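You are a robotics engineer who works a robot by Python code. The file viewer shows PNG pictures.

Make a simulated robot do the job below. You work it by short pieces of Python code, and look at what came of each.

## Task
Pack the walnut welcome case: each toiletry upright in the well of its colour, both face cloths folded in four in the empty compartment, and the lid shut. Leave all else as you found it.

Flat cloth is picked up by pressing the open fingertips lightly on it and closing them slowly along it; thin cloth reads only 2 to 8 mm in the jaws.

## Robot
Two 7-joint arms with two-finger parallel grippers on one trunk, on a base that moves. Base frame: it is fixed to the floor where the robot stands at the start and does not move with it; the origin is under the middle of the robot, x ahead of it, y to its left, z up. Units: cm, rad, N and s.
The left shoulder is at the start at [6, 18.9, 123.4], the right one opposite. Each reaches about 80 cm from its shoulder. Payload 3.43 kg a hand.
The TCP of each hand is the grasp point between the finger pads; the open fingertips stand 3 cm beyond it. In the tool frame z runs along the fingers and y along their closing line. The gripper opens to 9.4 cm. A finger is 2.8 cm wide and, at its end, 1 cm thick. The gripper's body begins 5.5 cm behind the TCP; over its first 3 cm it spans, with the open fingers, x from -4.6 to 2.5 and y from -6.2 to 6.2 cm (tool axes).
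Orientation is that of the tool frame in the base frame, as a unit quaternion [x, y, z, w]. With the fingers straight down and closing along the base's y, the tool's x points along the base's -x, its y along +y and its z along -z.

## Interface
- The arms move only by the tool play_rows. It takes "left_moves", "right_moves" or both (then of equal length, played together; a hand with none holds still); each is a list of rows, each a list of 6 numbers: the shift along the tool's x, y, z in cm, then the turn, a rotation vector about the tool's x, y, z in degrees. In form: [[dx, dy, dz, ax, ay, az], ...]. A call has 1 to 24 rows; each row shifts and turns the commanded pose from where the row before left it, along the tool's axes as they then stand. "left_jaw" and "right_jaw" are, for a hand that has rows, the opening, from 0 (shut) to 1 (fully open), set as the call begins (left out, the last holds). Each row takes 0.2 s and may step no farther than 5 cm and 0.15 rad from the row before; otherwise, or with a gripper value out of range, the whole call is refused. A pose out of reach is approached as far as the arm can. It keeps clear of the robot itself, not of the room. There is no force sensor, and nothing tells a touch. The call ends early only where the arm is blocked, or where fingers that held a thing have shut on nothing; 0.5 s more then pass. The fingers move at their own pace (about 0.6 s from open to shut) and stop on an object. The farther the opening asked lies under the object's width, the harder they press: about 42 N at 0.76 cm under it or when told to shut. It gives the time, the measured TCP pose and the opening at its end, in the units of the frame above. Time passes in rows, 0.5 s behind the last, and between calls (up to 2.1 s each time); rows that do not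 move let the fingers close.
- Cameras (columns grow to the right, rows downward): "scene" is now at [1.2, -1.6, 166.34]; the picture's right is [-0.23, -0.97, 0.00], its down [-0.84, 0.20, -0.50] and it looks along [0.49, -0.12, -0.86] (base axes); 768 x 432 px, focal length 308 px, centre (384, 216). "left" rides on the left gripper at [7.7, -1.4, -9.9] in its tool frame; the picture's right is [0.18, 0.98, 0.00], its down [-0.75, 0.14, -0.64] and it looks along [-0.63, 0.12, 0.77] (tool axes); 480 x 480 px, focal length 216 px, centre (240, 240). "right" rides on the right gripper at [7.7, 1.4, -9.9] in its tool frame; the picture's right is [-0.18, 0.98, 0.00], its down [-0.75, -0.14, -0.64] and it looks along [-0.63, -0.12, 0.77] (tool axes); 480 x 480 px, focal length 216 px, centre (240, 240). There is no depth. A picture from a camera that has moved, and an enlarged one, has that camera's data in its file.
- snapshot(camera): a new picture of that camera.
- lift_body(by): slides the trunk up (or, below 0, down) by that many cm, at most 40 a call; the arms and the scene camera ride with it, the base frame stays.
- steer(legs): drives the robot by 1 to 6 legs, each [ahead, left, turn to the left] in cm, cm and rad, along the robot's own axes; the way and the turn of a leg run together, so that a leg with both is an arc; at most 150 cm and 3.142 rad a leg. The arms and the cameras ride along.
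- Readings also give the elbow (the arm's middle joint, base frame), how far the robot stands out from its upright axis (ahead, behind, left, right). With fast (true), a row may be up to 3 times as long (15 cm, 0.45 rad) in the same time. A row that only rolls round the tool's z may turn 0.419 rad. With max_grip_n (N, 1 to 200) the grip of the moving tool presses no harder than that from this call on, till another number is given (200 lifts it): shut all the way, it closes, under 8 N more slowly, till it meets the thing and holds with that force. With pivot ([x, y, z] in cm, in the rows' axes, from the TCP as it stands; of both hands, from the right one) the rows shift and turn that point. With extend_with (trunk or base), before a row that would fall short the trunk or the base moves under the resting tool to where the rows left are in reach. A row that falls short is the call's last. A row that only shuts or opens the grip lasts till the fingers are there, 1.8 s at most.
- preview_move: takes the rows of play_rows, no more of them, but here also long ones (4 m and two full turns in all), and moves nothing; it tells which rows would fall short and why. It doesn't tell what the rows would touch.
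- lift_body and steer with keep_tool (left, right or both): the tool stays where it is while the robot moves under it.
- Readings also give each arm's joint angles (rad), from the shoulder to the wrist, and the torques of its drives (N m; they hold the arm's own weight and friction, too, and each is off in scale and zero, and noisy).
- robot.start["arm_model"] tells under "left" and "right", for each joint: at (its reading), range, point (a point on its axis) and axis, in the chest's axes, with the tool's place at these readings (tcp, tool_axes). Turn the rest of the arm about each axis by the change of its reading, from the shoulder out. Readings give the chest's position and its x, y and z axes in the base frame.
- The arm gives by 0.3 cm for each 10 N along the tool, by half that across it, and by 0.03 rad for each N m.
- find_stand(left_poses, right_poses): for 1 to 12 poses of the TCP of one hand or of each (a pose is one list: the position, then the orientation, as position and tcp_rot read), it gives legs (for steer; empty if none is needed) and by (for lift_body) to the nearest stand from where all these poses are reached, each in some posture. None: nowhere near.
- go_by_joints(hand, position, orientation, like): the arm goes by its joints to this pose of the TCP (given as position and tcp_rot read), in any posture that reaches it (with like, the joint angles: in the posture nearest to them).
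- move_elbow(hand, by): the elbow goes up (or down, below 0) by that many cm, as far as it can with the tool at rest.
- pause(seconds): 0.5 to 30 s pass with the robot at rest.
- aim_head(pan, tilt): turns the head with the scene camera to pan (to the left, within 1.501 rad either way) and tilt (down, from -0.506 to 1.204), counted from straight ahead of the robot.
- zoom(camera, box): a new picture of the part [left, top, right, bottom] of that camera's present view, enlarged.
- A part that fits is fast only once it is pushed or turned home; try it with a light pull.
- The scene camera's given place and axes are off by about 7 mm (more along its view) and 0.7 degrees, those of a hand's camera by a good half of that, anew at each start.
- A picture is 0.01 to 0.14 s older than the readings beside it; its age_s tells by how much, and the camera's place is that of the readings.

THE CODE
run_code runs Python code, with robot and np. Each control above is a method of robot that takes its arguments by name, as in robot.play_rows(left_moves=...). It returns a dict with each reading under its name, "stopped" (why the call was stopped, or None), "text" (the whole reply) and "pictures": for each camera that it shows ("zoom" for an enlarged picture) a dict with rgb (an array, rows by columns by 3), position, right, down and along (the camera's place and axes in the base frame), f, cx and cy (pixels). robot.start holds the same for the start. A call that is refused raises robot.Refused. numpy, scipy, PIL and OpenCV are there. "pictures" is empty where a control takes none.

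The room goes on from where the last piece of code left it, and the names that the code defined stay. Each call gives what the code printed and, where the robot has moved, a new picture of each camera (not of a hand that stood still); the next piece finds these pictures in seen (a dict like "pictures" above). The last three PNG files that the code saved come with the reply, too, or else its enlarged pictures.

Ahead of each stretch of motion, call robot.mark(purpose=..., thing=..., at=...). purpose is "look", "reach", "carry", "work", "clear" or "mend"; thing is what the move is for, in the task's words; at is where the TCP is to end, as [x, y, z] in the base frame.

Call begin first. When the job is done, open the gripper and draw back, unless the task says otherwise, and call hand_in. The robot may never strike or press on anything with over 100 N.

Request:
begin()

```text
The code runs in /workdir/runs/start0.
time_s: 0.0
left_position: [44.67, 21.82, 100.86]
left_tcp_rot: [-0.001, 1.0, 0.001, 0.003]
left_opening: 9.4
left_joint angles: [0.075, 0.553, 0.354, 1.758, -0.003, 0.469, -0.07]
left_joint torques: [-0.16, -13.49, -7.72, -4.71, 0.02, -0.05, 0.06]
left_elbow: [28.9, 20.61, 143.9]
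right_position: [33.95, -7.63, 100.94]
right_tcp_rot: [0.0, 1.0, -0.002, -0.003]
right_opening: 9.4
right_joint angles: [-0.384, 0.354, 0.463, 2.051, 0.0, 0.279, 0.384]
right_joint torques: [-1.09, -14.35, -9.49, -1.65, 0.11, -0.05, 0.12]
right_elbow: [24.0, -11.59, 146.59]
trunk travel left (down, up): [-80.6, 18.4]
robot x, y, heading: [-0.28, -0.06, 0.002]
stands out: [49.0, 23.0, 28.0, 27.0]
chest position: [0.2, 0.04, 123.36]
chest axes: [[1.0, 0.0, -0.0016], [0.0, 1.0, -0.0004], [0.0016, 0.0004, 1.0]]
head pan, tilt: [-0.237, 1.04]
at 0 s; pictures: scene, right, left
```

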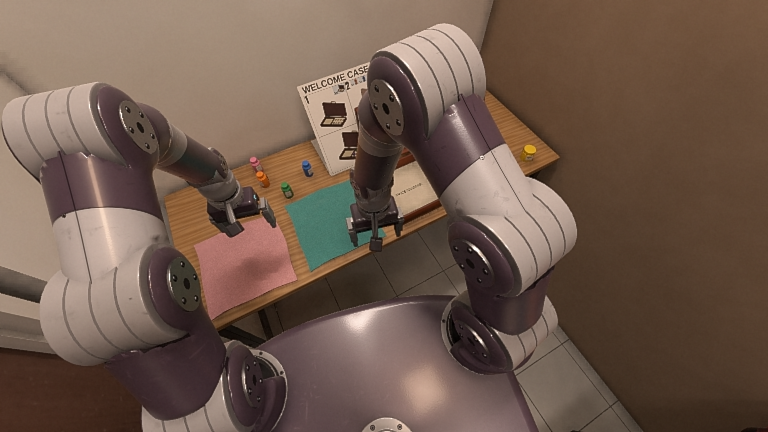

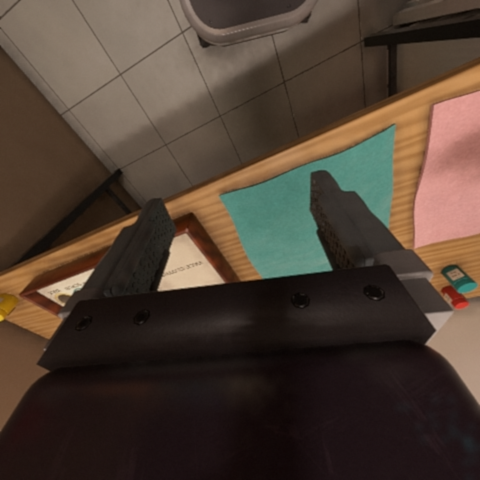

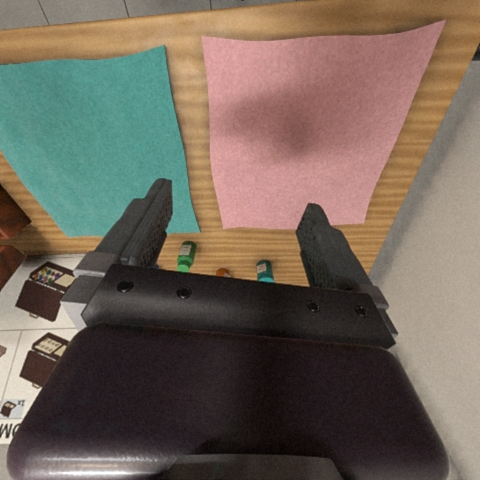

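```python
import numpy as np, json
from PIL import Image
s=robot.start
for k,v in s.items():
    if k not in('pictures','text'): print(k, v)
for c,p in s['pictures'].items():
    print(c,{k:v for k,v in p.items() if k!='rgb'})
r=robot.zoom(camera='scene',box=[280,50,430,200])
r=robot.zoom(camera='scene',box=[180,130,340,250])
r=robot.zoom(camera='scene',box=[380,100,580,250])
```

```text
stopped None
time_s 0.0
left_position [44.67, 21.82, 100.86]
left_tcp_rot [-0.001, 1.0, 0.001, 0.003]
left_opening 9.4
left_joint angles [0.075, 0.553, 0.354, 1.758, -0.003, 0.469, -0.07]
left_joint torques [-0.16, -13.49, -7.72, -4.71, 0.02, -0.05, 0.06]
left_elbow [28.9, 20.61, 143.9]
right_position [33.95, -7.63, 100.94]
right_tcp_rot [0.0, 1.0, -0.002, -0.003]
right_opening 9.4
right_joint angles [-0.384, 0.354, 0.463, 2.051, 0.0, 0.279, 0.384]
right_joint torques [-1.09, -14.35, -9.49, -1.65, 0.11, -0.05, 0.12]
right_elbow [24.0, -11.59, 146.59]
trunk travel left (down, up) [-80.6, 18.4]
robot x, y, heading [-0.28, -0.06, 0.002]
stands out [49.0, 23.0, 28.0, 27.0]
chest position [0.2, 0.04, 123.36]
chest axes [[1.0, 0.0, -0.0016], [0.0, 1.0, -0.0004], [0.0016, 0.0004, 1.0]]
head pan, tilt [-0.237, 1.04]
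arm_model {'left': {'at': [0.07418, 0.55362, 0.35448, 1.75755, -0.00401, 0.46862, -0.06912], 'range': [[-2.25147, 2.25147], [-0.31416, 2.70526], [-0.45379, 1.65806], [0.03491, 2.56563], [-2.86234, 2.86234], [-2.00713, 0.95993], [-3.00197, 3.00197]], 'point': [[5.82, 18.83, -9.94], [5.8, 18.83, 0.06], [14.1, 19.44, 13.58], [28.7, 20.53, 20.63], [35.74, 21.05, 14.54], [44.17, 21.68, -1.79], [44.23, 21.7, -8.79]], 'axis': [[-0.0016, -0.0004, 1.0], [-0.0742, 0.9972, 0.0003], [-0.0742, 0.9972, 0.0003], [-0.0742, 0.9972, 0.0003], [-0.4584, -0.0344, 0.8881], [-0.0706, 0.9975, 0.0022], [-0.0088, -0.0028, 1.0]], 'slides': [False, False, False, False, False, False, False], 'tcp': [44.35, 21.74, -22.29], 'tool_axes': [[-1.0, -0.0014, -0.0088], [-0.0015, 1.0, 0.0028], [0.0088, 0.0028, -1.0]]}, 'right': {'at': [-0.38327, 0.35378, 0.46304, 2.05129, -0.00017, 0.27978, 0.38345], 'range': [[-2.25147, 2.25147], [-0.31416, 2.70526], [-0.45379, 1.65806], [0.03491, 2.56563], [-2.86234, 2.86234], [-2.00713, 0.95993], [-3.00197, 3.00197]], 'point': [[5.82, -18.93, -9.96], [5.8, -18.94, 0.04], [10.88, -16.89, 14.94], [23.8, -11.67, 23.31], [29.08, -9.55, 15.92], [33.71, -7.68, -1.78], [33.68, -7.7, -8.78]], 'axis': [[0.0016, 0.0004, -1.0], [-0.3739, 0.9275, -0.0002], [-0.3739, 0.9275, -0.0002], [-0.3739, 0.9275, -0.0002], [0.252, 0.1014, -0.9624], [-0.3741, 0.9274, -0.0003], [-0.0042, -0.002, -1.0]], 'slides': [False, False, False, False, False, False, False], 'tcp': [33.63, -7.72, -22.28], 'tool_axes': [[-1.0, 0.0001, 0.0042], [0.0, 1.0, -0.002], [-0.0042, -0.002, -1.0]]}}
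scene {'position': array([  1.2 ,  -1.6 , 166.34]), 'right': array([-2.35e-01, -9.72e-01,  8.00e-04]), 'down': array([-0.8391,  0.2025, -0.5049]), 'along': array([ 0.4906, -0.1193, -0.8632]), 'f': 308.5, 'cx': 384.0, 'cy': 216.0, 'age_s': 0.109}
right {'position': array([ 26.23,  -6.28, 111.03]), 'right': array([ 0.185 ,  0.9827, -0.004 ]), 'down': array([ 0.7579, -0.1402,  0.6372]), 'along': array([ 0.6256, -0.1209, -0.7708]), 'f': 215.9, 'cx': 240.0, 'cy': 240.0, 'age_s': 0.086}
left {'position': array([ 36.92,  20.34, 110.88]), 'right': array([-1.845e-01,  9.828e-01,  5.000e-04]), 'down': array([0.7497, 0.1404, 0.6468]), 'along': array([ 0.6357,  0.1197, -0.7627]), 'f': 215.9, 'cx': 240.0, 'cy': 240.0, 'age_s': 0.094}
at 0 s; pictures: 002_zoom.png, 003_zoom.png, 004_zoom.png
```

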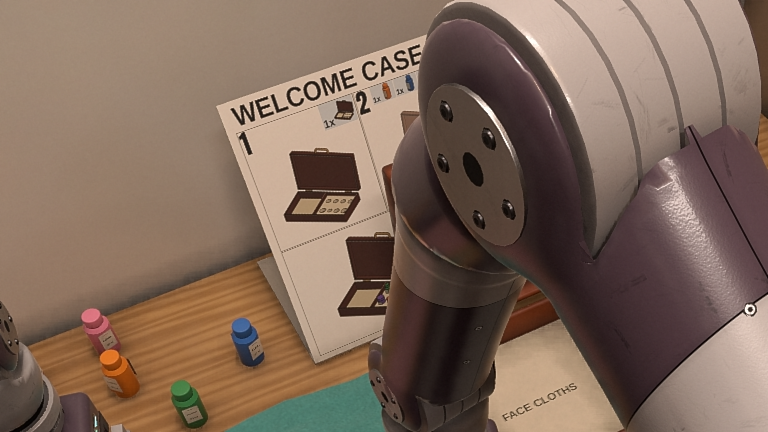

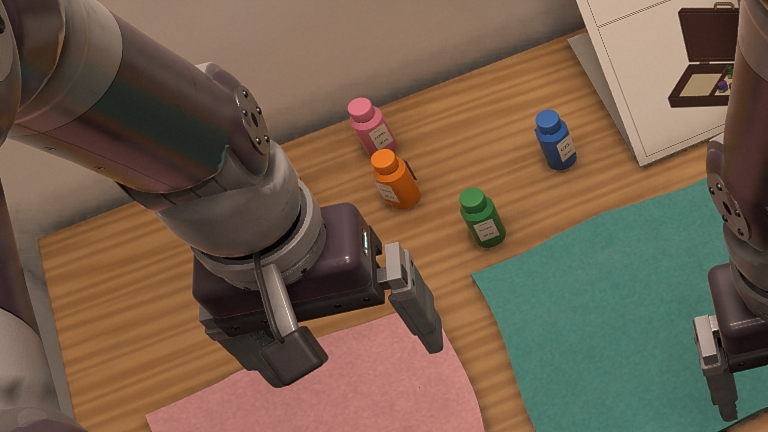

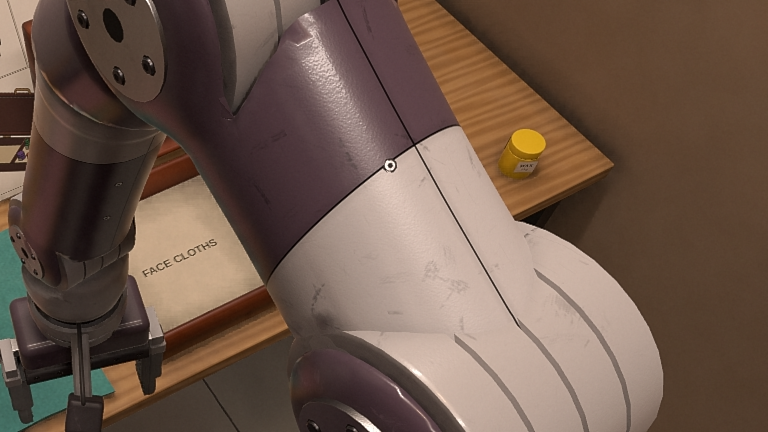

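```python
r=robot.zoom(camera='left',box=[0,230,120,460])
r=robot.zoom(camera='right',box=[0,190,260,350])
r=robot.zoom(camera='right',box=[380,220,480,340])
print(r.keys()); print(r['pictures']['zoom'].keys())
```

```text
dict_keys(['stopped', 'text', '4.00 times; it has an f, cx and cy of its own', 'pictures'])
dict_keys(['position', 'right', 'down', 'along', 'f', 'cx', 'cy', 'age_s', 'rgb'])
at 0 s; pictures: 005_zoom.png, 006_zoom.png, 007_zoom.png
```

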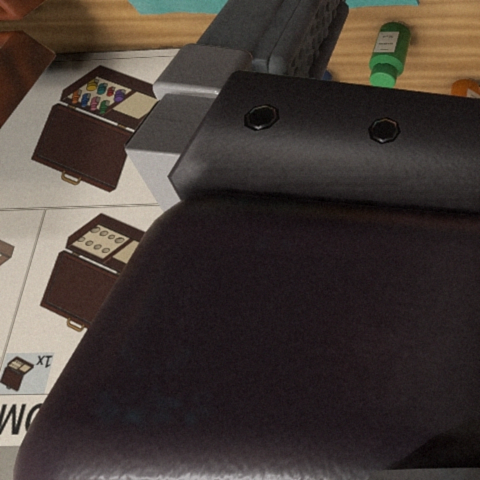

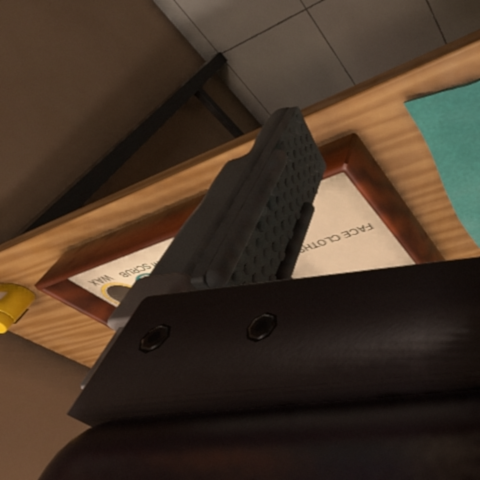

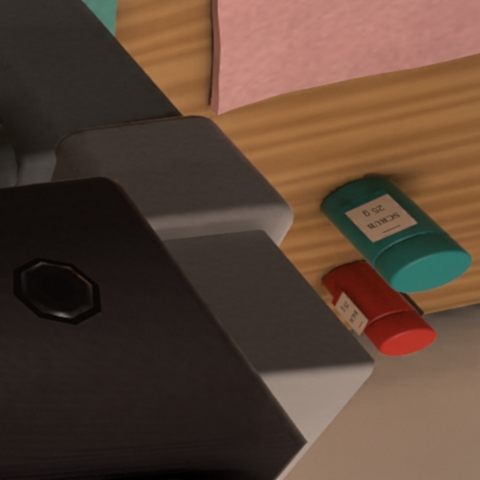

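```python
import numpy as np, cv2
from scipy.spatial.transform import Rotation as R
from PIL import Image
np.set_printoptions(precision=2,suppress=True,linewidth=150)
def ray(p,u,v):
    d=np.array(p['along'])+np.array(p['right'])*(u-p['cx'])/p['f']+np.array(p['down'])*(v-p['cy'])/p['f']
    return np.array(p['position'],float), d/np.linalg.norm(d)
def onz(p,u,v,z):
    o,d=ray(p,u,v); return o+d*(z-o[2])/d[2]
def proj(p,X):
    d=np.array(X,float)-p['position']; z=d@p['along']
    return np.array([p['cx']+p['f']*(d@p['right'])/z,p['cy']+p['f']*(d@p['down'])/z])
def tri(*obs):
    A=np.zeros((3,3));b=np.zeros(3);rs=[]
    for p,u,v in obs:
        o,d=ray(p,u,v);M=np.eye(3)-np.outer(d,d);A+=M;b+=M@o;rs.append((o,M))
    X=np.linalg.solve(A,b)
    return X,[round(float(np.linalg.norm(M@(X-o))),2) for o,M in rs]
P0=robot.start['pictures'];S,L,Rr=P0['scene'],P0['left'],P0['right']
print('teal NL',tri((S,309,271),(L,165,45),(Rr,395,125)))
print('teal FL',tri((S,287,205),(L,199,232)))
print('pink NR',tri((S,297,280),(L,202,37),(Rr,434,104)))
print('pink FL',tri((S,194,246),(L,365,222)))
print('pink FR',tri((L,223,228),(Rr,414,248)))
def crop(p,box,name,k=4):
    im=Image.fromarray(p['rgb']).crop(box); im=im.resize((im.width*k,im.height*k),Image.LANCZOS); im.save(name)
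crop(S,(150,130,410,330),'a.png',4)
```

```text
teal NL (array([37.04, 12.34, 79.57]), [0.36, 0.41, 0.76])
teal FL (array([63.73, 17.25, 77.75]), [0.21, 0.21])
pink NR (array([35.42, 16.21, 79.54]), [0.2, 0.67, 0.81])
pink FL (array([54.21, 45.9 , 79.77]), [0.42, 0.42])
pink FR (array([60.43, 21.78, 79.49]), [0.33, 0.33])
at 0 s; pictures: a.png
```

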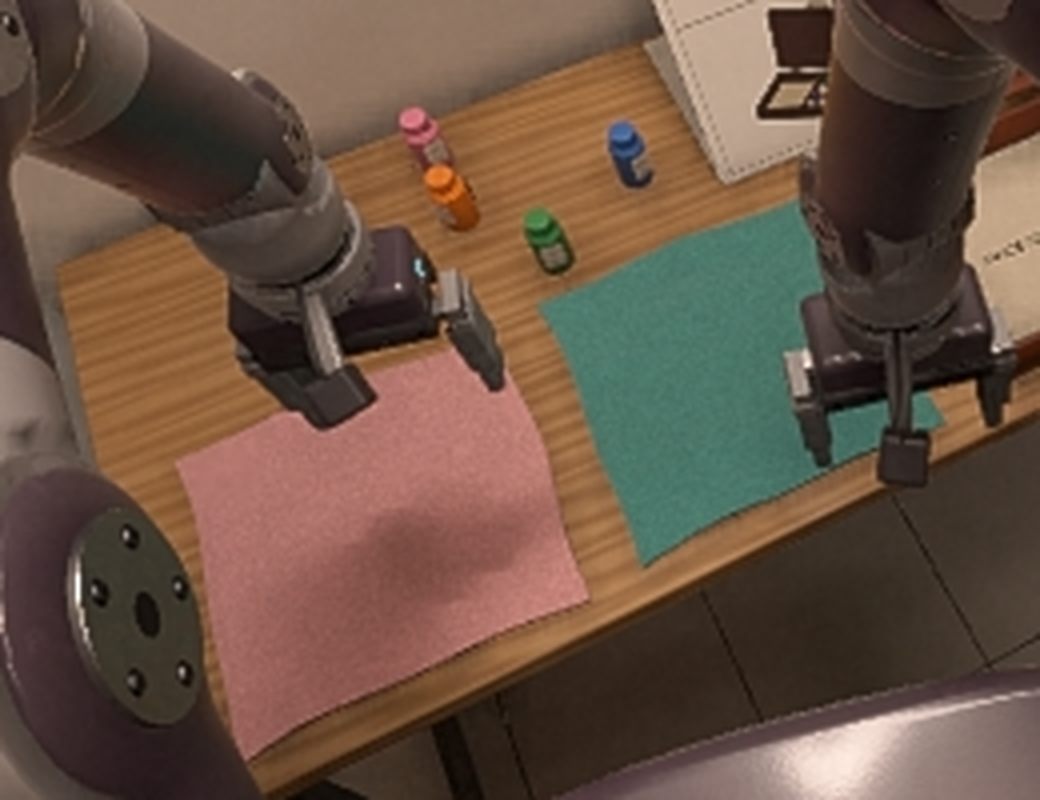

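```python
def plan(p,z,xr,yr,k=8,name=None,grid=5):
    # top view: up=+x, left=+y
    xs=np.arange(xr[1],xr[0],-1/k); ys=np.arange(yr[1],yr[0],-1/k)
    Y,X=np.meshgrid(ys,xs); D=np.stack([X,Y,np.full_like(X,z)],-1)-p['position']
    zz=D@p['along']; u=p['cx']+p['f']*(D@p['right'])/zz; v=p['cy']+p['f']*(D@p['down'])/zz
    u[zz<=0]=-100
    im=cv2.remap(np.ascontiguousarray(p['rgb']),(u-0.5).astype('f4'),(v-0.5).astype('f4'),cv2.INTER_CUBIC)
    if grid:
        ov=im.copy()
        for x in range(int(np.ceil(xr[0]/grid))*grid,int(xr[1])+1,grid):
            r=int(round((xr[1]-x)*k)); cv2.line(ov,(0,r),(ov.shape[1],r),(255,255,255),1)
        for y in range(int(np.ceil(yr[0]/grid))*grid,int(yr[1])+1,grid):
            c=int(round((yr[1]-y)*k)); cv2.line(ov,(c,0),(c,ov.shape[0]),(255,255,255),1)
        im=cv2.addWeighted(ov,0.3,im,0.7,0)
        for x in range(int(np.ceil(xr[0]/grid))*grid,int(xr[1])+1,grid):
            r=int(round((xr[1]-x)*k)); cv2.putText(im,str(x),(2,r-2),0,0.4,(255,255,0),1)
        for y in range(int(np.ceil(yr[0]/grid))*grid,int(yr[1])+1,grid):
            c=int(round((yr[1]-y)*k)); cv2.putText(im,str(y),(c+2,12),0,0.4,(255,255,0),1)
    if name: Image.fromarray(im).save(name)
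    return im
plan(S,79.5,(15,100),(-90,60),8,'a.png',10)
plan(Rr,79.5,(15,100),(-90,60),8,'b.png',10)
plan(L,79.5,(15,100),(-90,60),8,'c.png',10)
```

```text
at 0 s; pictures: a.png, b.png, c.png
```

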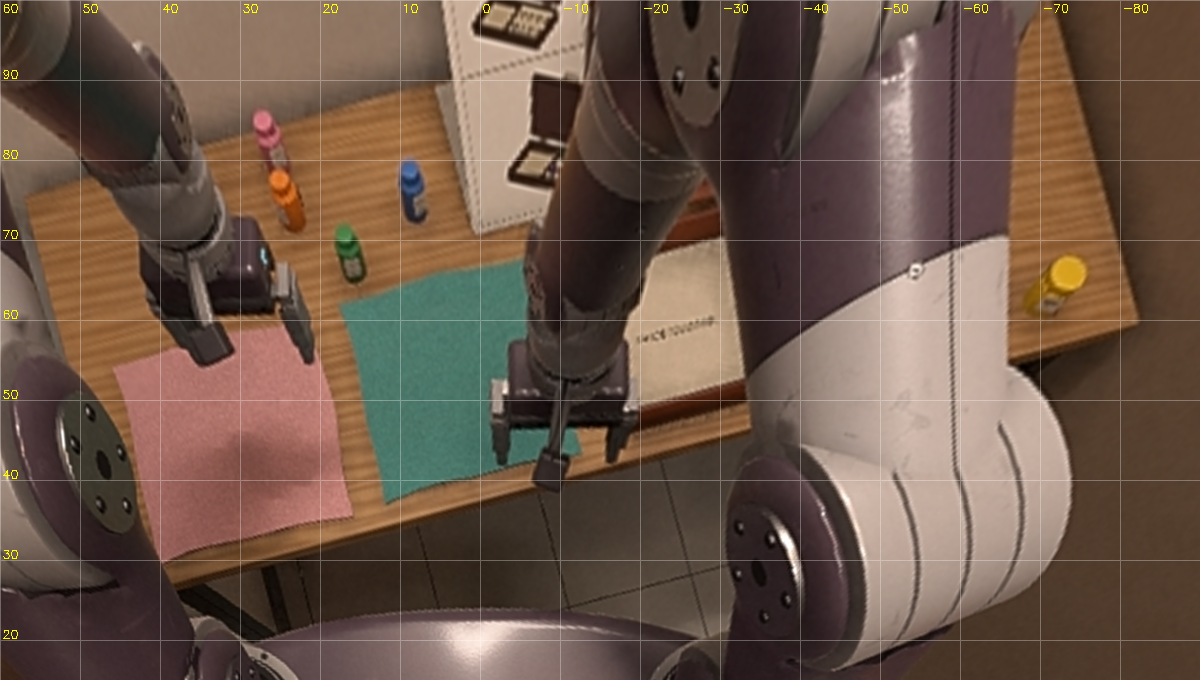

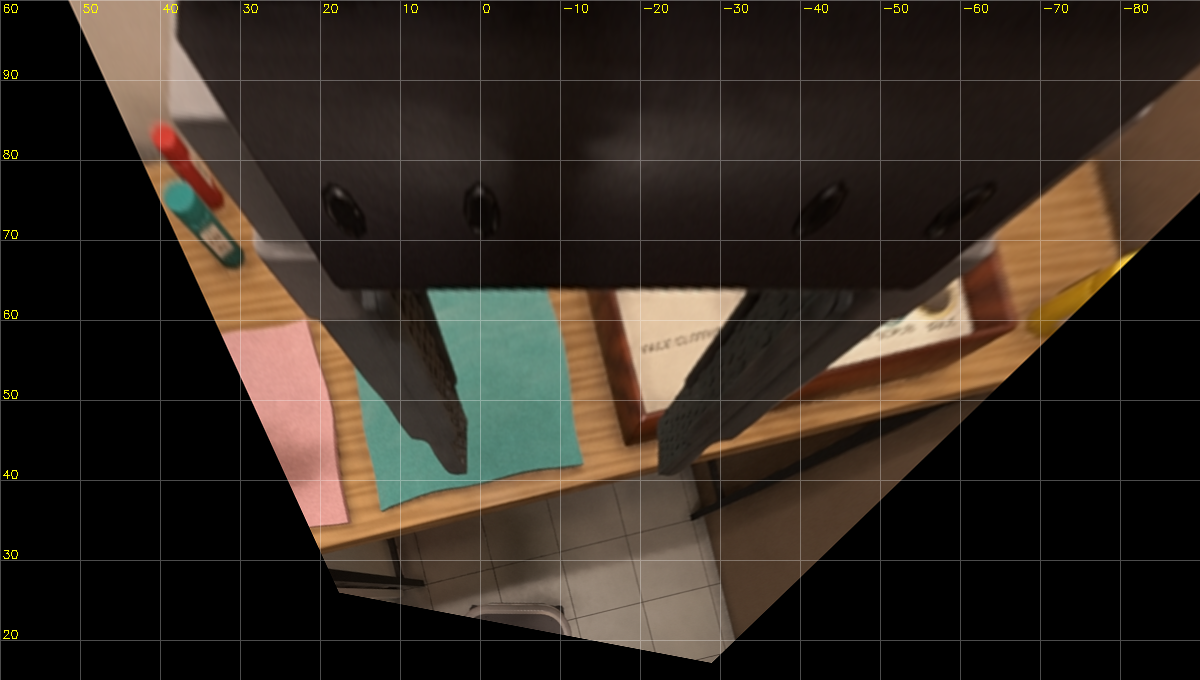

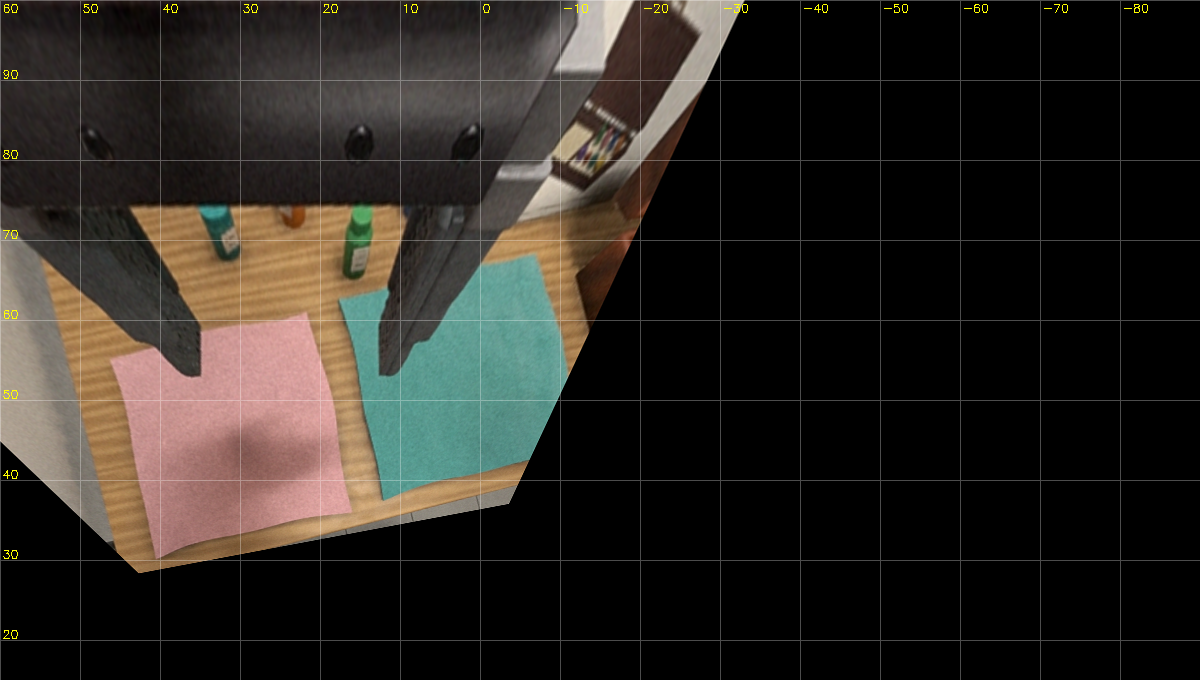

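```python
for uv in [(0,50),(110,172),(370,43),(393,95),(480,35),(120,173),(133,212)]:
    print('R floor',uv,onz(Rr,*uv,0))
for uv in [(640,431),(570,340),(545,300),(270,340),(250,340)]:
    print('S floor',uv,onz(S,*uv,0))
for n,uv in dict(NR=(560,157),FL=(164,197),near=(218,328),near2=(445,213),right2=(487,91),far=(312,140)).items():
    print(n,onz(S,*uv,79.5))
AM=robot.start['arm_model']
def fk(hand,q,full=False):
    m=AM[hand]; Rm=np.eye(3); t=np.zeros(3); pts=[]
    for i in range(7):
        p=np.array(m['point'][i]); a=np.array(m['axis'][i]); a=a/np.linalg.norm(a)
        pts.append(Rm@p+t)
        Ri=R.from_rotvec(a*(q[i]-m['at'][i])).as_matrix()
        t=Rm@(p-Ri@p)+t; Rm=Rm@Ri
    tcp=Rm@np.array(m['tcp'])+t; ax=Rm@np.array(m['tool_axes']).T
    return (tcp,ax,pts) if full else (tcp,ax)
for h in AM:
    p=np.array(AM[h]['point']); print(h,np.linalg.norm(np.diff(np.vstack([p,AM[h]['tcp']]),axis=0),axis=1))
    print(fk(h,[0,0,0,0,0,0,0],True))
r=robot.zoom(camera='right',box=[160,0,480,160])
r=robot.zoom(camera='scene',box=[0,150,300,432])
```

```text
R floor (0, 50) [  5.56 -97.47   0.  ]
R floor (110, 172) [ 57.79 -82.87   0.  ]
R floor (370, 43) [29.95 42.79  0.  ]
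R floor (393, 95) [49.12 55.6   0.  ]
R floor (480, 35) [35.21 82.58  0.  ]
R floor (120, 173) [ 59.27 -77.93   0.  ]
R floor (133, 212) [ 83.04 -83.18   0.  ]
S floor (640, 431) [ -38.41 -109.09    0.  ]
S floor (570, 340) [  3.02 -98.99   0.  ]
S floor (545, 300) [ 24.4  -96.63   0.  ]
S floor (270, 340) [38.66 48.51  0.  ]
S floor (250, 340) [41.04 58.34  0.  ]
NR [ 59.8  -82.36  79.5 ]
FL [75.23 56.95 79.5 ]
near [27.11 37.99 79.5 ]
near2 [ 46.97 -33.32  79.5 ]
right2 [100.41 -70.97  79.5 ]
far [89.59  5.18 79.5 ]
left [10.   15.88 16.25  9.32 18.39  7.   13.5 ]
(array([ 5.67, 18.79, 79.35]), array([[ 1., -0., -0.],
       [ 0.,  1., -0.],
       [ 0.,  0.,  1.]]), [array([ 5.82, 18.83, -9.94]), array([ 5.8 , 18.83,  0.06]), array([ 5.77, 18.82, 15.94]), array([ 9.22, 18.82, 31.82]), array([ 5.74, 18.81, 40.46]), array([ 5.71, 18.8 , 58.85]), array([ 5.7 , 18.8 , 65.85])])
right [10.   15.88 16.26  9.33 18.39  7.   13.5 ]
(array([  5.67, -18.96,  79.35]), array([[ 1.,  0., -0.],
       [-0.,  1., -0.],
       [ 0.,  0.,  1.]]), [array([  5.82, -18.93,  -9.96]), array([  5.8 , -18.94,   0.04]), array([  5.78, -18.95,  15.92]), array([  9.21, -18.94,  31.8 ]), array([  5.73, -18.95,  40.45]), array([  5.7 , -18.95,  58.85]), array([  5.7 , -18.96,  65.85])])
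at 0 s; pictures: 008_zoom.png, 009_zoom.png
```

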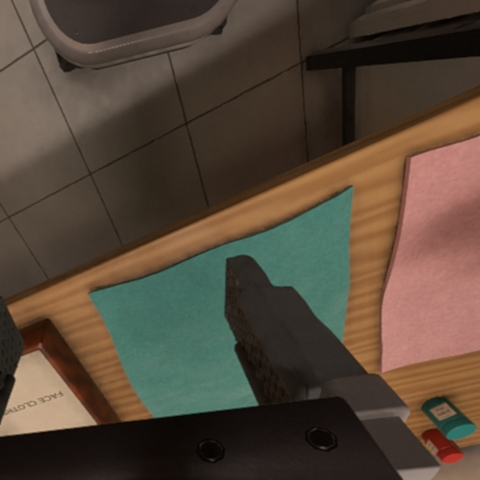

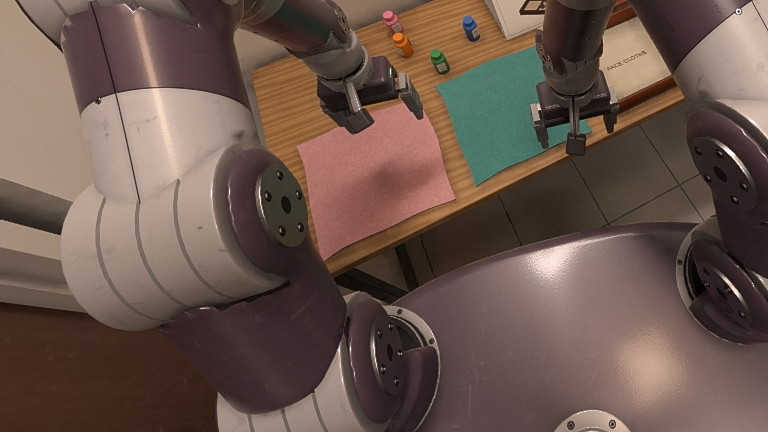

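```python
TH=np.radians(14.9); U=np.array([np.cos(TH),np.sin(TH),0]); V=np.array([-np.sin(TH),np.cos(TH),0]); Z=np.array([0,0,1.])
TB=np.stack([U,V,Z],1)
def W(u,v,z): return TB@np.array([u,v,z],float)
def T(X): return TB.T@np.array(X,float)
def ori(yaw=0,tilt=0,roll=0):
    # yaw (deg) from the table's normal; tilt>0: fingers point forward (away from the camera side); roll about tool x
    R0=R.from_matrix([[-1,0,0],[0,1,0],[0,0,-1]])
    return R.from_euler('z',TH+np.radians(yaw))*R.from_euler('y',-np.radians(tilt))*R0*R.from_euler('x',np.radians(roll))
print(ori(0,30).as_matrix())
def pose(u,v,z,*a): return list(map(float,W(u,v,z)))+list(map(float,ori(*a).as_quat()))
for poses in ([pose(83,4,85,0,0)],[pose(83,4,85,20,20),pose(82,13,85,30,20),pose(58,-72,87,-45,20),pose(42,-84,84,-60,20)]):
    try:
        r=robot.find_stand(right_poses=poses); print(r['text'])
    except Exception as e: print(e)
```

```text
[[-0.84 -0.26  0.48]
 [-0.22  0.97  0.13]
 [-0.5   0.   -0.87]]
legs: [[37.5, 15.0, 0.0]]
by: -10.0
legs: [[37.5, 0.0, 0.0], [0.0, 0.0, 0.524]]
by: -10.0
at 0 s; pictures: scene
```

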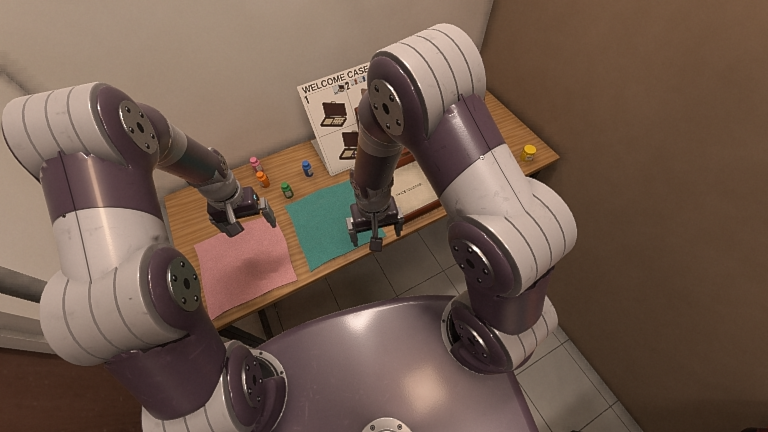

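```python
from scipy.spatial.transform import Slerp
ST=dict(robot.start)
CMD={}
def upd(r):
    for k,v in r.items():
        if k not in('pictures','text'): ST[k]=v
    return r
def cur(h): return np.array(ST[h+'_position'],float),R.from_quat(ST[h+'_tcp_rot'])
def show(hs=('left','right')):
    for h in hs:
        p,q=cur(h); M=TB.T@q.as_matrix()
        print(h,'T',T(p),'z',M[:,2],'y',M[:,1],'open',ST[h+'_opening'],'q',ST[h+'_joint angles'],'elb',T(ST[h+'_elbow']))
    print('t',ST['time_s'],'stopped',ST['stopped'],'base',ST['robot x, y, heading'],'chest',T(ST['chest position']))
def dense(p0,q0,wps,rad=4.0):
    # wps: (pos in base, Rotation or None)
    P=[np.array(p0,float)];Q=[q0]
    for w in wps:
        P.append(np.array(w[0],float));Q.append(w[1] if w[1] is not None else Q[-1])
    n=len(P); sl=Slerp(np.arange(n),R.concatenate(Q))
    def at(s):
        i=min(int(s),n-2); return P[i]+(P[i+1]-P[i])*(s-i)
    Ls=[max(np.linalg.norm(P[i+1]-P[i]),1e-6) for i in range(n-1)]
    out=[];s0=0
    for i in range(1,n):
        if i<n-1:
            rr=wps[i-1][2] if len(wps[i-1])>2 else rad
            a=i-min(0.5,rr/Ls[i-1]); b=i+min(0.5,rr/Ls[i])
        else: a=b=i
        for s in np.linspace(s0,a,40): out.append((at(s),s))
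        if b>a:
            for t in np.linspace(0,1,30): out.append(((1-t)**2*at(a)+2*t*(1-t)*P[i]+t*t*at(b),(1-t)**2*a+2*t*(1-t)*i+t*t*b))
        s0=b
    pts=np.array([o[0] for o in out]); ss=np.clip(np.array([o[1] for o in out]),0,n-1)
    return pts,ss,sl
def cost(d,v,w):
    pts,ss,sl=d; qs=sl(ss)
    dp=np.linalg.norm(np.diff(pts,axis=0),axis=1); da=(qs[:-1].inv()*qs[1:]).magnitude()
    return np.concatenate([[0],np.cumsum(np.maximum(dp/v,da/w)+1e-9)])
def profile(total,n=None,ein=True,eout=True):
    def wts(n):
        w=np.ones(n)
        if ein and n>=3: w[0]=0.55
        if eout and n>=3: w[-1]=0.4
        if eout and n>=5: w[-2]=0.8
        return w
    if n is None:
        n=1
        while wts(n).sum()<total: n+=1
    w=wts(n); return np.cumsum(w)/w.sum()
def sample(d,c,fr):
    pts,ss,sl=d; x=fr*c[-1]
    return np.stack([np.interp(x,c,pts[:,k]) for k in range(3)],1), sl(np.interp(x,c,ss))
def torows(p0,q0,ps,qs):
    rows=[];p,q=p0,q0
    for i in range(len(ps)):
        rows.append([float(x) for x in np.r_[q.inv().apply(ps[i]-p),np.degrees((q.inv()*qs[i]).as_rotvec())]]); p,q=ps[i],qs[i]
    return rows
def mk(left=None,right=None,v=4.6,w=0.14,rad=4.0,start=None,n=None):
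    ds={};cs={};st={}
    for h,wp in(('left',left),('right',right)):
        if wp is None: continue
        st[h]=(start or {}).get(h) or cur(h)
        ds[h]=dense(*st[h],wp,rad); cs[h]=cost(ds[h],v,w)
    fr=profile(max(c[-1] for c in cs.values()),n)
    return {h+'_moves':torows(*st[h],*sample(ds[h],cs[h],fr)) for h in ds}
def play(rows,**kw):
    n=len(next(iter(rows.values()))); k=int(np.ceil(n/24)); m=int(np.ceil(n/k))
    for i in range(0,n,m):
        r=upd(robot.play_rows(**{a:b[i:i+m] for a,b in rows.items()},**kw))
        if r['stopped']: print('STOPPED',r['stopped']); break
    return r
def prev(rows):
    n=len(next(iter(rows.values()))); print('rows',n)
    if n>24:
        # merge pairs
        def merge(rs):
            o=[]
            for i in range(0,len(rs),2):
                a=np.array(rs[i]); qa=R.from_rotvec(np.radians(a[3:]))
                if i+1<len(rs):
                    b=np.array(rs[i+1]); a=np.r_[a[:3]+qa.apply(b[:3]),np.degrees((qa*R.from_rotvec(np.radians(b[3:]))).as_rotvec())]
                o.append([float(x) for x in a])
            return o
        while len(next(iter(rows.values())))>24: rows={k:merge(x) for k,x in rows.items()}
    r=robot.preview_move(**rows); print(r['text']); return r
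def mark(purpose,thing,at): robot.mark(purpose=purpose,thing=thing,at=[round(float(x),1) for x in at])
rows=mk(left=[(np.array([31,36,103.]),ori(-90,0))],right=[(W(39,-55,102),ori(-45,15))])
r=prev(rows)
```

```text
rows 11
every row is in reach
at 0 s; pictures: scene
```

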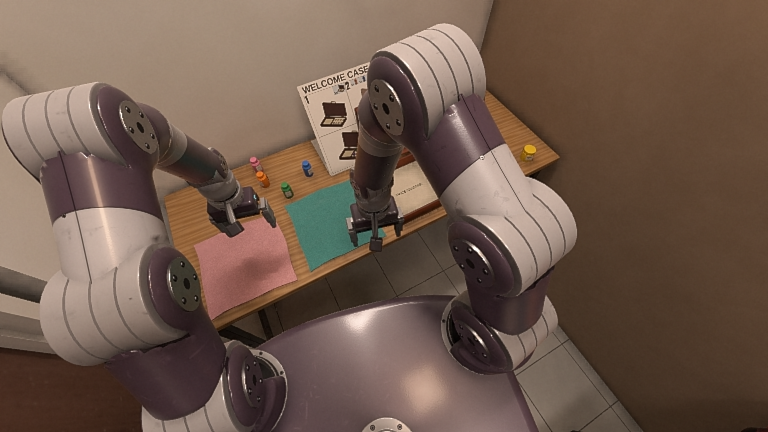

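```python
rows=mk(left=[(W(36,20,103),ori(-90,0))],right=[(W(39,-55,102),ori(-45,15))])
mark('look','walnut welcome case',W(39,-55,102))
r=play(rows); show()
```

```text
left T [ 35.9   19.94 103.05] z [-0. -0. -1.] y [ 1. -0. -0.] open 9.4 q [0.393, 0.183, 0.501, 2.22, 0.003, 0.237, -1.707] elb [ 26.13  18.83 149.11]
right T [ 38.94 -55.   101.99] z [ 0.18 -0.18 -0.97] y [ 0.7   0.71 -0.  ] open 9.4 q [0.485, 0.757, 0.262, 1.421, -0.023, 0.442, 0.054] elb [ 20.21 -37.56 140.31]
t 3.4 stopped None base [-0.28, -0.06, 0.002] chest [  0.16  -0.11 123.34]
at 3 s; pictures: scene, right, left
```

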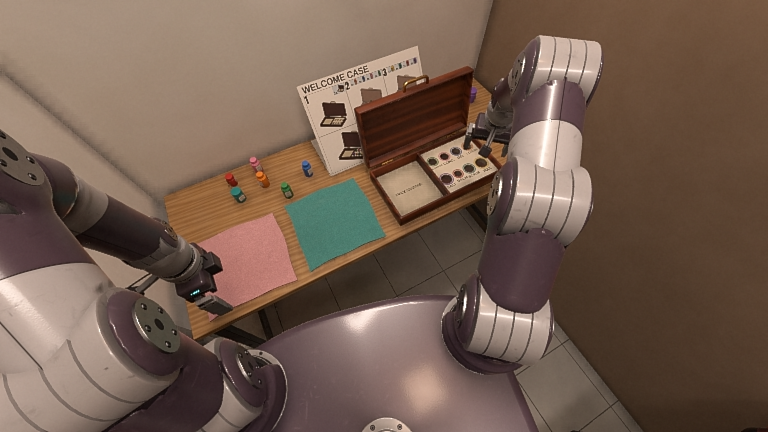

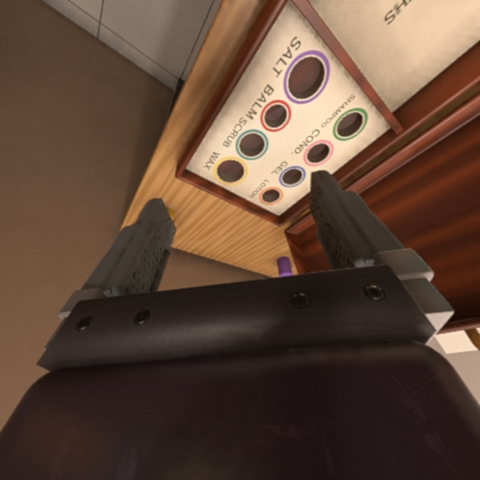

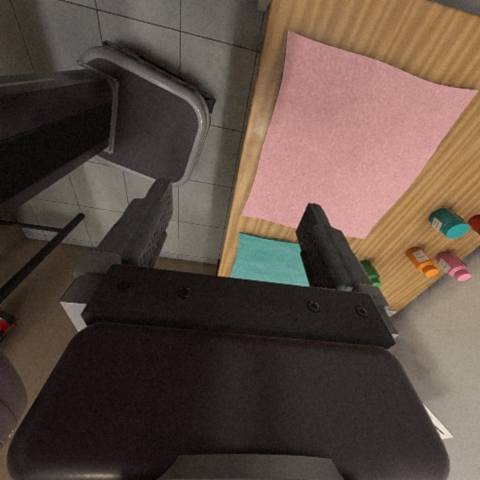

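```python
P1=dict(seen)
z1=robot.zoom(camera='scene',box=[290,40,500,160])['pictures']['zoom']
z2=robot.zoom(camera='scene',box=[360,130,520,230])['pictures']['zoom']
z3=robot.zoom(camera='right',box=[170,10,410,250])['pictures']['zoom']
```

```text
at 3 s; pictures: 017_zoom.png, 018_zoom.png, 019_zoom.png
```

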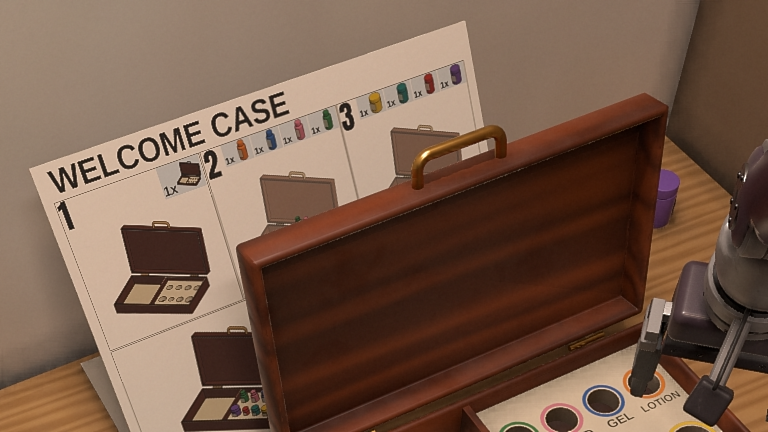

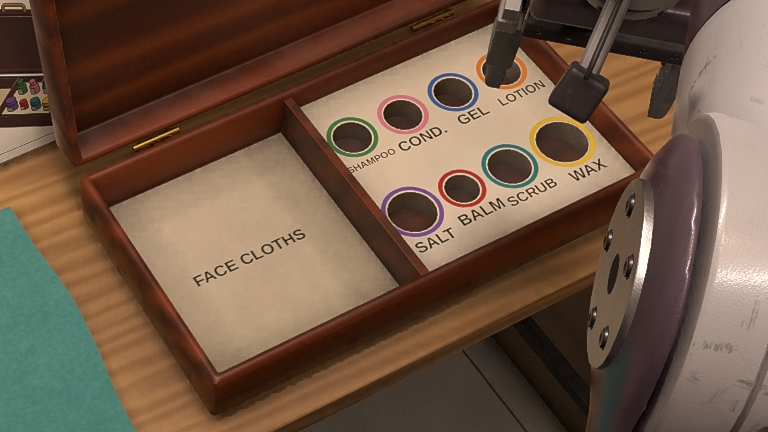

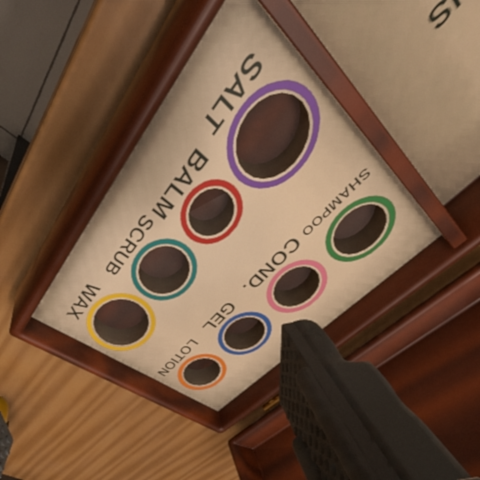

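```python
z4=robot.zoom(camera='scene',box=[205,145,333,217])['pictures']['zoom']
z5=robot.zoom(camera='scene',box=[320,40,448,112])['pictures']['zoom']
z6=robot.zoom(camera='left',box=[350,180,480,310])['pictures']['zoom']
```

```text
at 3 s; pictures: 020_zoom.png, 021_zoom.png, 022_zoom.png
```

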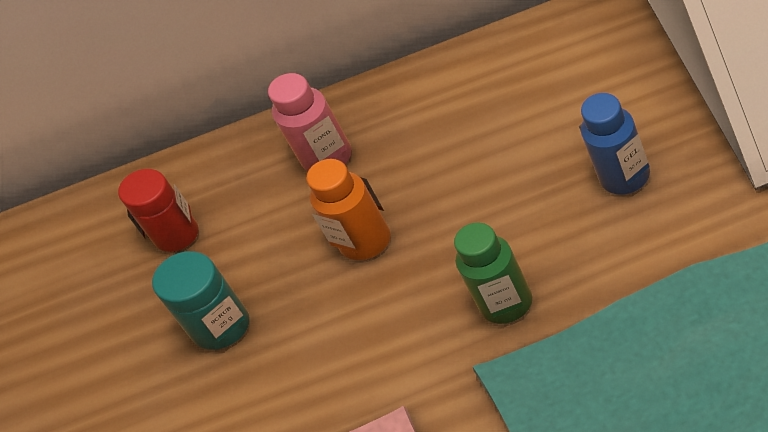

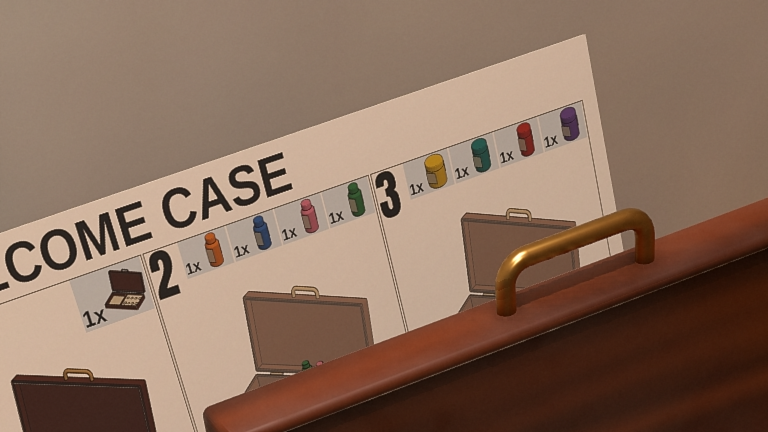

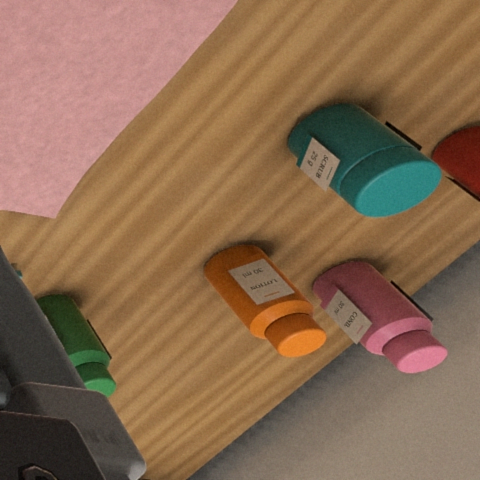

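```python
def tt(n,*obs):
    X,e=tri(*obs); print(n,T(X),e); return T(X)
wz={}
for n,a,b in [('green',(353,137),(361,229)),('pink',(403,115),(297,286)),('blue',(453,92),(245,332)),('orange',(502,70),(202,371)),
  ('purple',(413,212),(273,134)),('red',(463,188),(212,211)),('teal',(510,166),(164,269)),('yellow',(563,142),(121,322))]:
    wz[n]=tt(n,(z2,*a),(z3,*b))
tt('divider far top',(z2,290,101),(z3,462,242))
S1,L1,R1=P1['scene'],P1['left'],P1['right']
print('caps')
tt('teal',(z4,184,277),(z6,398,189))
tt('orange',(z4,329,174),(z6,302,343))
tt('pink',(z4,289,87),(z6,421,360))
tt('green',(z4,475,239),(z6,100,389))
print('cloth')
tt('pink NR',(S1,297,280),(L1,242,215),(L,202,37))
tt('pink FR',(S1,273,213),(L1,365,239),(L,223,228))
tt('pink FL',(S,194,246),(L1,478,91),(L,365,222))
tt('pink NL',(L1,288,31),(L,445,20))
tt('teal NL',(S1,309,271),(L1,239,233),(L,165,45))
for uv in [(112,80),(110,150),(0,75),(0,130),(0,205),(210,115),(175,183),(100,47),(80,62)]:
    o,d=ray(L1,*uv); print(uv,[onz(L1,*uv,z) for z in (10,25,40,80)])
def planT(p,z,ur,vr,k=8,name=None,grid=5):
    q=dict(p)
    for key in('position','right','down','along'): q[key]=T(p[key])
    return plan(q,z,ur,vr,k,name,grid)
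crop(L1,(0,0,280,280),'a.png',3)
```

```text
green [ 53.06 -49.63  84.05] [0.8, 0.8]
pink [ 53.12 -54.44  83.86] [0.87, 0.87]
blue [ 53.22 -59.37  83.66] [0.99, 0.99]
orange [ 54.83 -65.88  81.29] [1.05, 1.05]
purple [ 43.83 -48.97  85.83] [0.66, 0.66]
red [ 43.17 -52.77  87.22] [0.65, 0.65]
teal [ 41.79 -55.31  89.96] [0.6, 0.6]
yellow [ 38.08 -54.4   97.51] [0.24, 0.24]
divider far top [ 58.08 -46.58  85.08] [0.69, 0.69]
caps
teal [73.53 12.8  84.88] [0.12, 0.12]
orange [75.67  3.81 85.8 ] [0.05, 0.05]
pink [82.54  3.91 85.96] [0.0, 0.0]
green [67.97 -1.76 85.5 ] [0.1, 0.1]
cloth
pink NR [38.78  6.21 79.45] [0.32, 0.23, 0.23]
pink FR [63.67  5.32 80.09] [0.35, 0.14, 0.23]
pink FL [63.7  30.03 80.66] [0.56, 0.28, 0.32]
pink NL [39.44 31.05 79.75] [0.18, 0.18]
teal NL [39.15  2.21 80.  ] [0.03, 0.2, 0.22]
(112, 80) [array([-15.72,   8.91,  10.  ]), array([-9.62, 12.79, 25.  ]), array([-3.52, 16.67, 40.  ]), array([12.74, 27.03, 80.  ])]
(110, 150) [array([-14.35, -19.26,  10.  ]), array([ -8.45, -11.28,  25.  ]), array([-2.55, -3.3 , 40.  ]), array([13.18, 17.98, 80.  ])]
(0, 75) [array([-54.34,  -7.73,  10.  ]), array([-42.62,  -1.42,  25.  ]), array([-30.91,   4.88,  40.  ]), array([ 0.33, 21.68, 80.  ])]
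(0, 130) [array([-58.48, -30.86,  10.  ]), array([-46.16, -21.19,  25.  ]), array([-33.84, -11.52,  40.  ]), array([-1.  , 14.25, 80.  ])]
(0, 205) [array([-66.63, -76.41,  10.  ]), array([-53.13, -60.12,  25.  ]), array([-39.62, -43.83,  40.  ]), array([-3.62, -0.38, 80.  ])]
(210, 115) [array([22.45, 13.94, 10.  ]), array([22.99, 17.09, 25.  ]), array([23.54, 20.24, 40.  ]), array([25.  , 28.64, 80.  ])]
(175, 183) [array([ 16.92, -22.43,  10.  ]), array([ 18.27, -13.99,  25.  ]), array([19.62, -5.55, 40.  ]), array([23.23, 16.96, 80.  ])]
(100, 47) [array([-20.39,  17.17,  10.  ]), array([-13.61,  19.85,  25.  ]), array([-6.83, 22.53, 40.  ]), array([11.24, 29.68, 80.  ])]
(80, 62) [array([-26.84,   9.55,  10.  ]), array([-19.12,  13.34,  25.  ]), array([-11.41,  17.12,  40.  ]), array([ 9.17, 27.23, 80.  ])]
at 3 s; pictures: a.png
```

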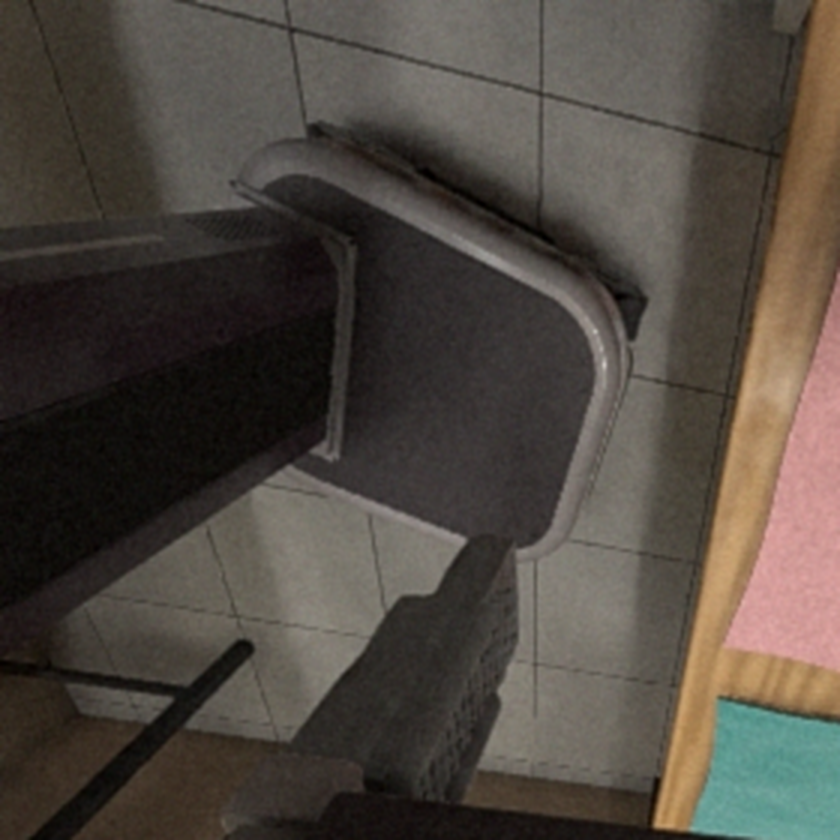

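```python
a=planT(z2,83,(33,68),(-75,-25),14,None,5); b=planT(z3,83,(33,68),(-75,-25),14,None,5)
Image.fromarray(np.vstack([a,b])).save('a.png')
def onu(p,u,v,uu):
    o,d=ray(p,u,v); o=T(o);d=T(d); return o+d*(uu-o[0])/d[0]
def onv(p,u,v,vv):
    o,d=ray(p,u,v); o=T(o);d=T(d); return o+d*(vv-o[1])/d[1]
print('case NL bottom',T(onz(z2,213,414,79.6)),' top',[T(onz(z2,214,382,z)) for z in(84,85,86)])
print('case FL top',[T(onz(z2,81,180,z)) for z in(84,85,86)])
for n,uv in dict(lidTL_out=(237,243),lidTL_rim=(250,269),lidTR_out=(645,93),lidTR_rim=(668,106),handleL=(418,190),handleTop=(460,137)).items():
    print(n,[onu(z1,*uv,uu) for uu in(60,64,68,72)])
print('purple top',[T(onz(z1,662,183,z)) for z in(85,86,87)],'bottom',T(onz(z1,657,217,79.6)))
print('card', T(onz(S1,331,176,79.6)),[onu(z1,29,168,uu) for uu in(78,82,86)],[onu(z1,465,21,uu) for uu in(78,82,86)])
print('left wall', [onu(S1,*uv,88) for uv in[(0,70),(100,143),(160,190)]])
zp=robot.zoom(camera='right',box=[245,225,325,305])['pictures']['zoom']
Image.fromarray(zp['rgb']).save('b.png')
```

```text
case NL bottom [ 39.56 -29.05  79.6 ]  top [array([ 39.8 , -29.04,  84.  ]), array([ 39.33, -28.71,  85.  ]), array([ 38.85, -28.38,  86.  ])]
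case FL top [array([ 60.52, -29.02,  84.  ]), array([ 59.79, -28.7 ,  85.  ]), array([ 59.07, -28.37,  86.  ])]
lidTL_out [array([ 60.  , -25.55, 112.59]), array([ 64.  , -27.14, 108.96]), array([ 68.  , -28.73, 105.34]), array([ 72.  , -30.32, 101.71])]
lidTL_rim [array([ 60.  , -26.35, 109.92]), array([ 64.  , -28.  , 106.12]), array([ 68.  , -29.64, 102.31]), array([ 72.  , -31.28,  98.51])]
lidTR_out [array([ 60.  , -60.89, 112.78]), array([ 64.  , -64.86, 109.17]), array([ 68.  , -68.83, 105.56]), array([ 72.  , -72.8 , 101.95])]
lidTR_rim [array([ 60.  , -63.74, 110.74]), array([ 64.  , -67.91, 106.99]), array([ 68.  , -72.07, 103.25]), array([ 72.  , -76.24,  99.5 ])]
handleL [array([ 60.  , -40.43, 111.46]), array([ 64.  , -43.02, 107.76]), array([ 68.  , -45.62, 104.06]), array([ 72.  , -48.21, 100.36])]
handleTop [array([ 60.  , -43.76, 114.77]), array([ 64.  , -46.57, 111.29]), array([ 68.  , -49.39, 107.82]), array([ 72.  , -52.21, 104.34])]
purple top [array([ 76.67, -83.42,  85.  ]), array([ 75.74, -82.42,  86.  ]), array([ 74.8 , -81.42,  87.  ])] bottom [ 77.15 -84.7   79.6 ]
card [ 68.53 -17.55  79.6 ] [array([ 78.  , -16.1 , 110.19]), array([ 82.  , -16.83, 107.29]), array([ 86.  , -17.56, 104.38])] [array([ 78.  , -55.73, 110.55]), array([ 82.  , -58.52, 107.66]), array([ 86.  , -61.3 , 104.78])]
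left wall [array([ 88.  ,  39.18, 127.31]), array([ 88.  ,  36.72, 105.21]), array([88.  , 35.1 , 82.43])]
at 3 s; pictures: a.png, b.png
```

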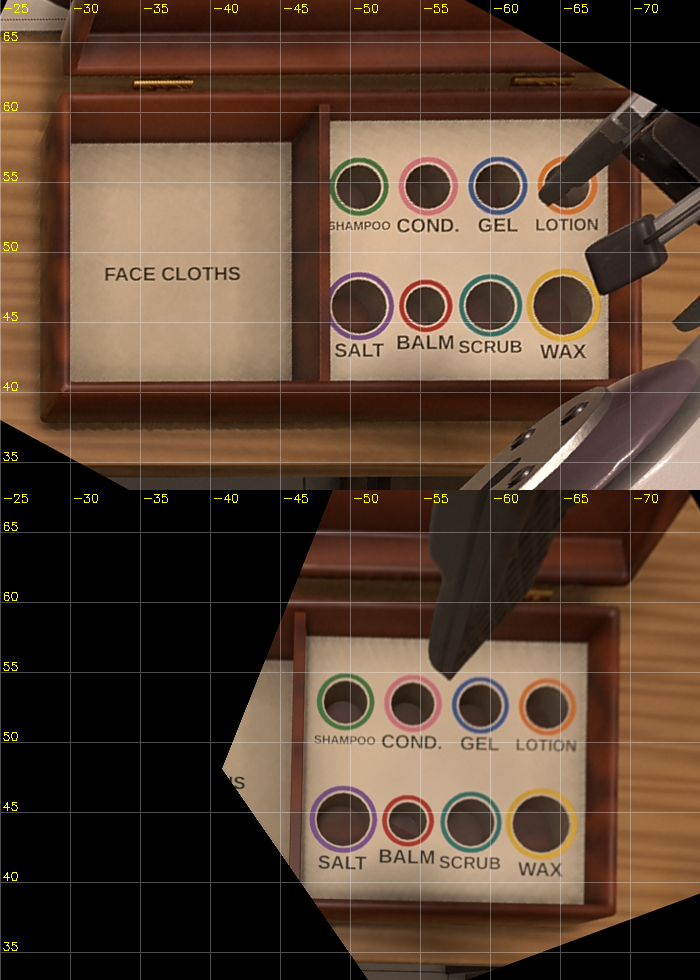

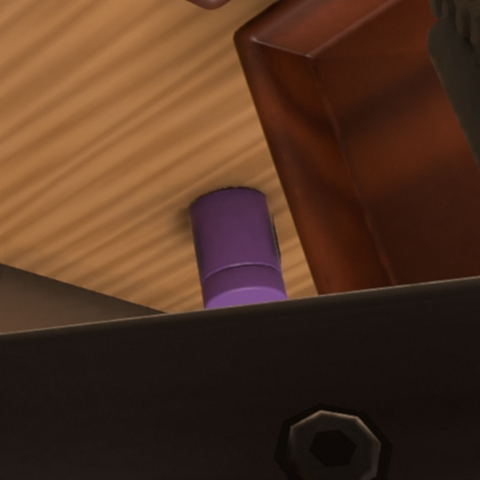

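```python
rows=mk(left=[(np.array([27,22,104.]),ori(-90-14.9,0))],right=[(np.array([41,3,99.]),ori(28-14.9,20))])
r=prev(rows)
if 'every row' in r['text']:
    mark('reach','orange lotion bottle',W(69,1,99))
    r=play(rows,right_jaw=0.6); show()
    P2=dict(r['pictures'])
```

```text
rows 12
every row is in reach
left T [ 31.7   14.38 104.03] z [-0. -0. -1.] y [ 0.97 -0.25 -0.  ] open 9.4 q [0.148, 0.061, 0.524, 2.372, 0.009, 0.183, -1.724] elb [ 23.22  15.33 150.59]
right T [40.71 -7.65 99.07] z [ 0.33  0.08 -0.94] y [-0.22  0.98  0.  ] open 5.62 q [-0.571, 0.553, 0.4, 1.895, 0.463, -0.061, -0.375] elb [ 23.13 -12.68 143.3 ]
t 6.9 stopped None base [-0.28, -0.06, 0.002] chest [  0.17   0.04 123.36]
at 7 s; pictures: scene, right, left
```

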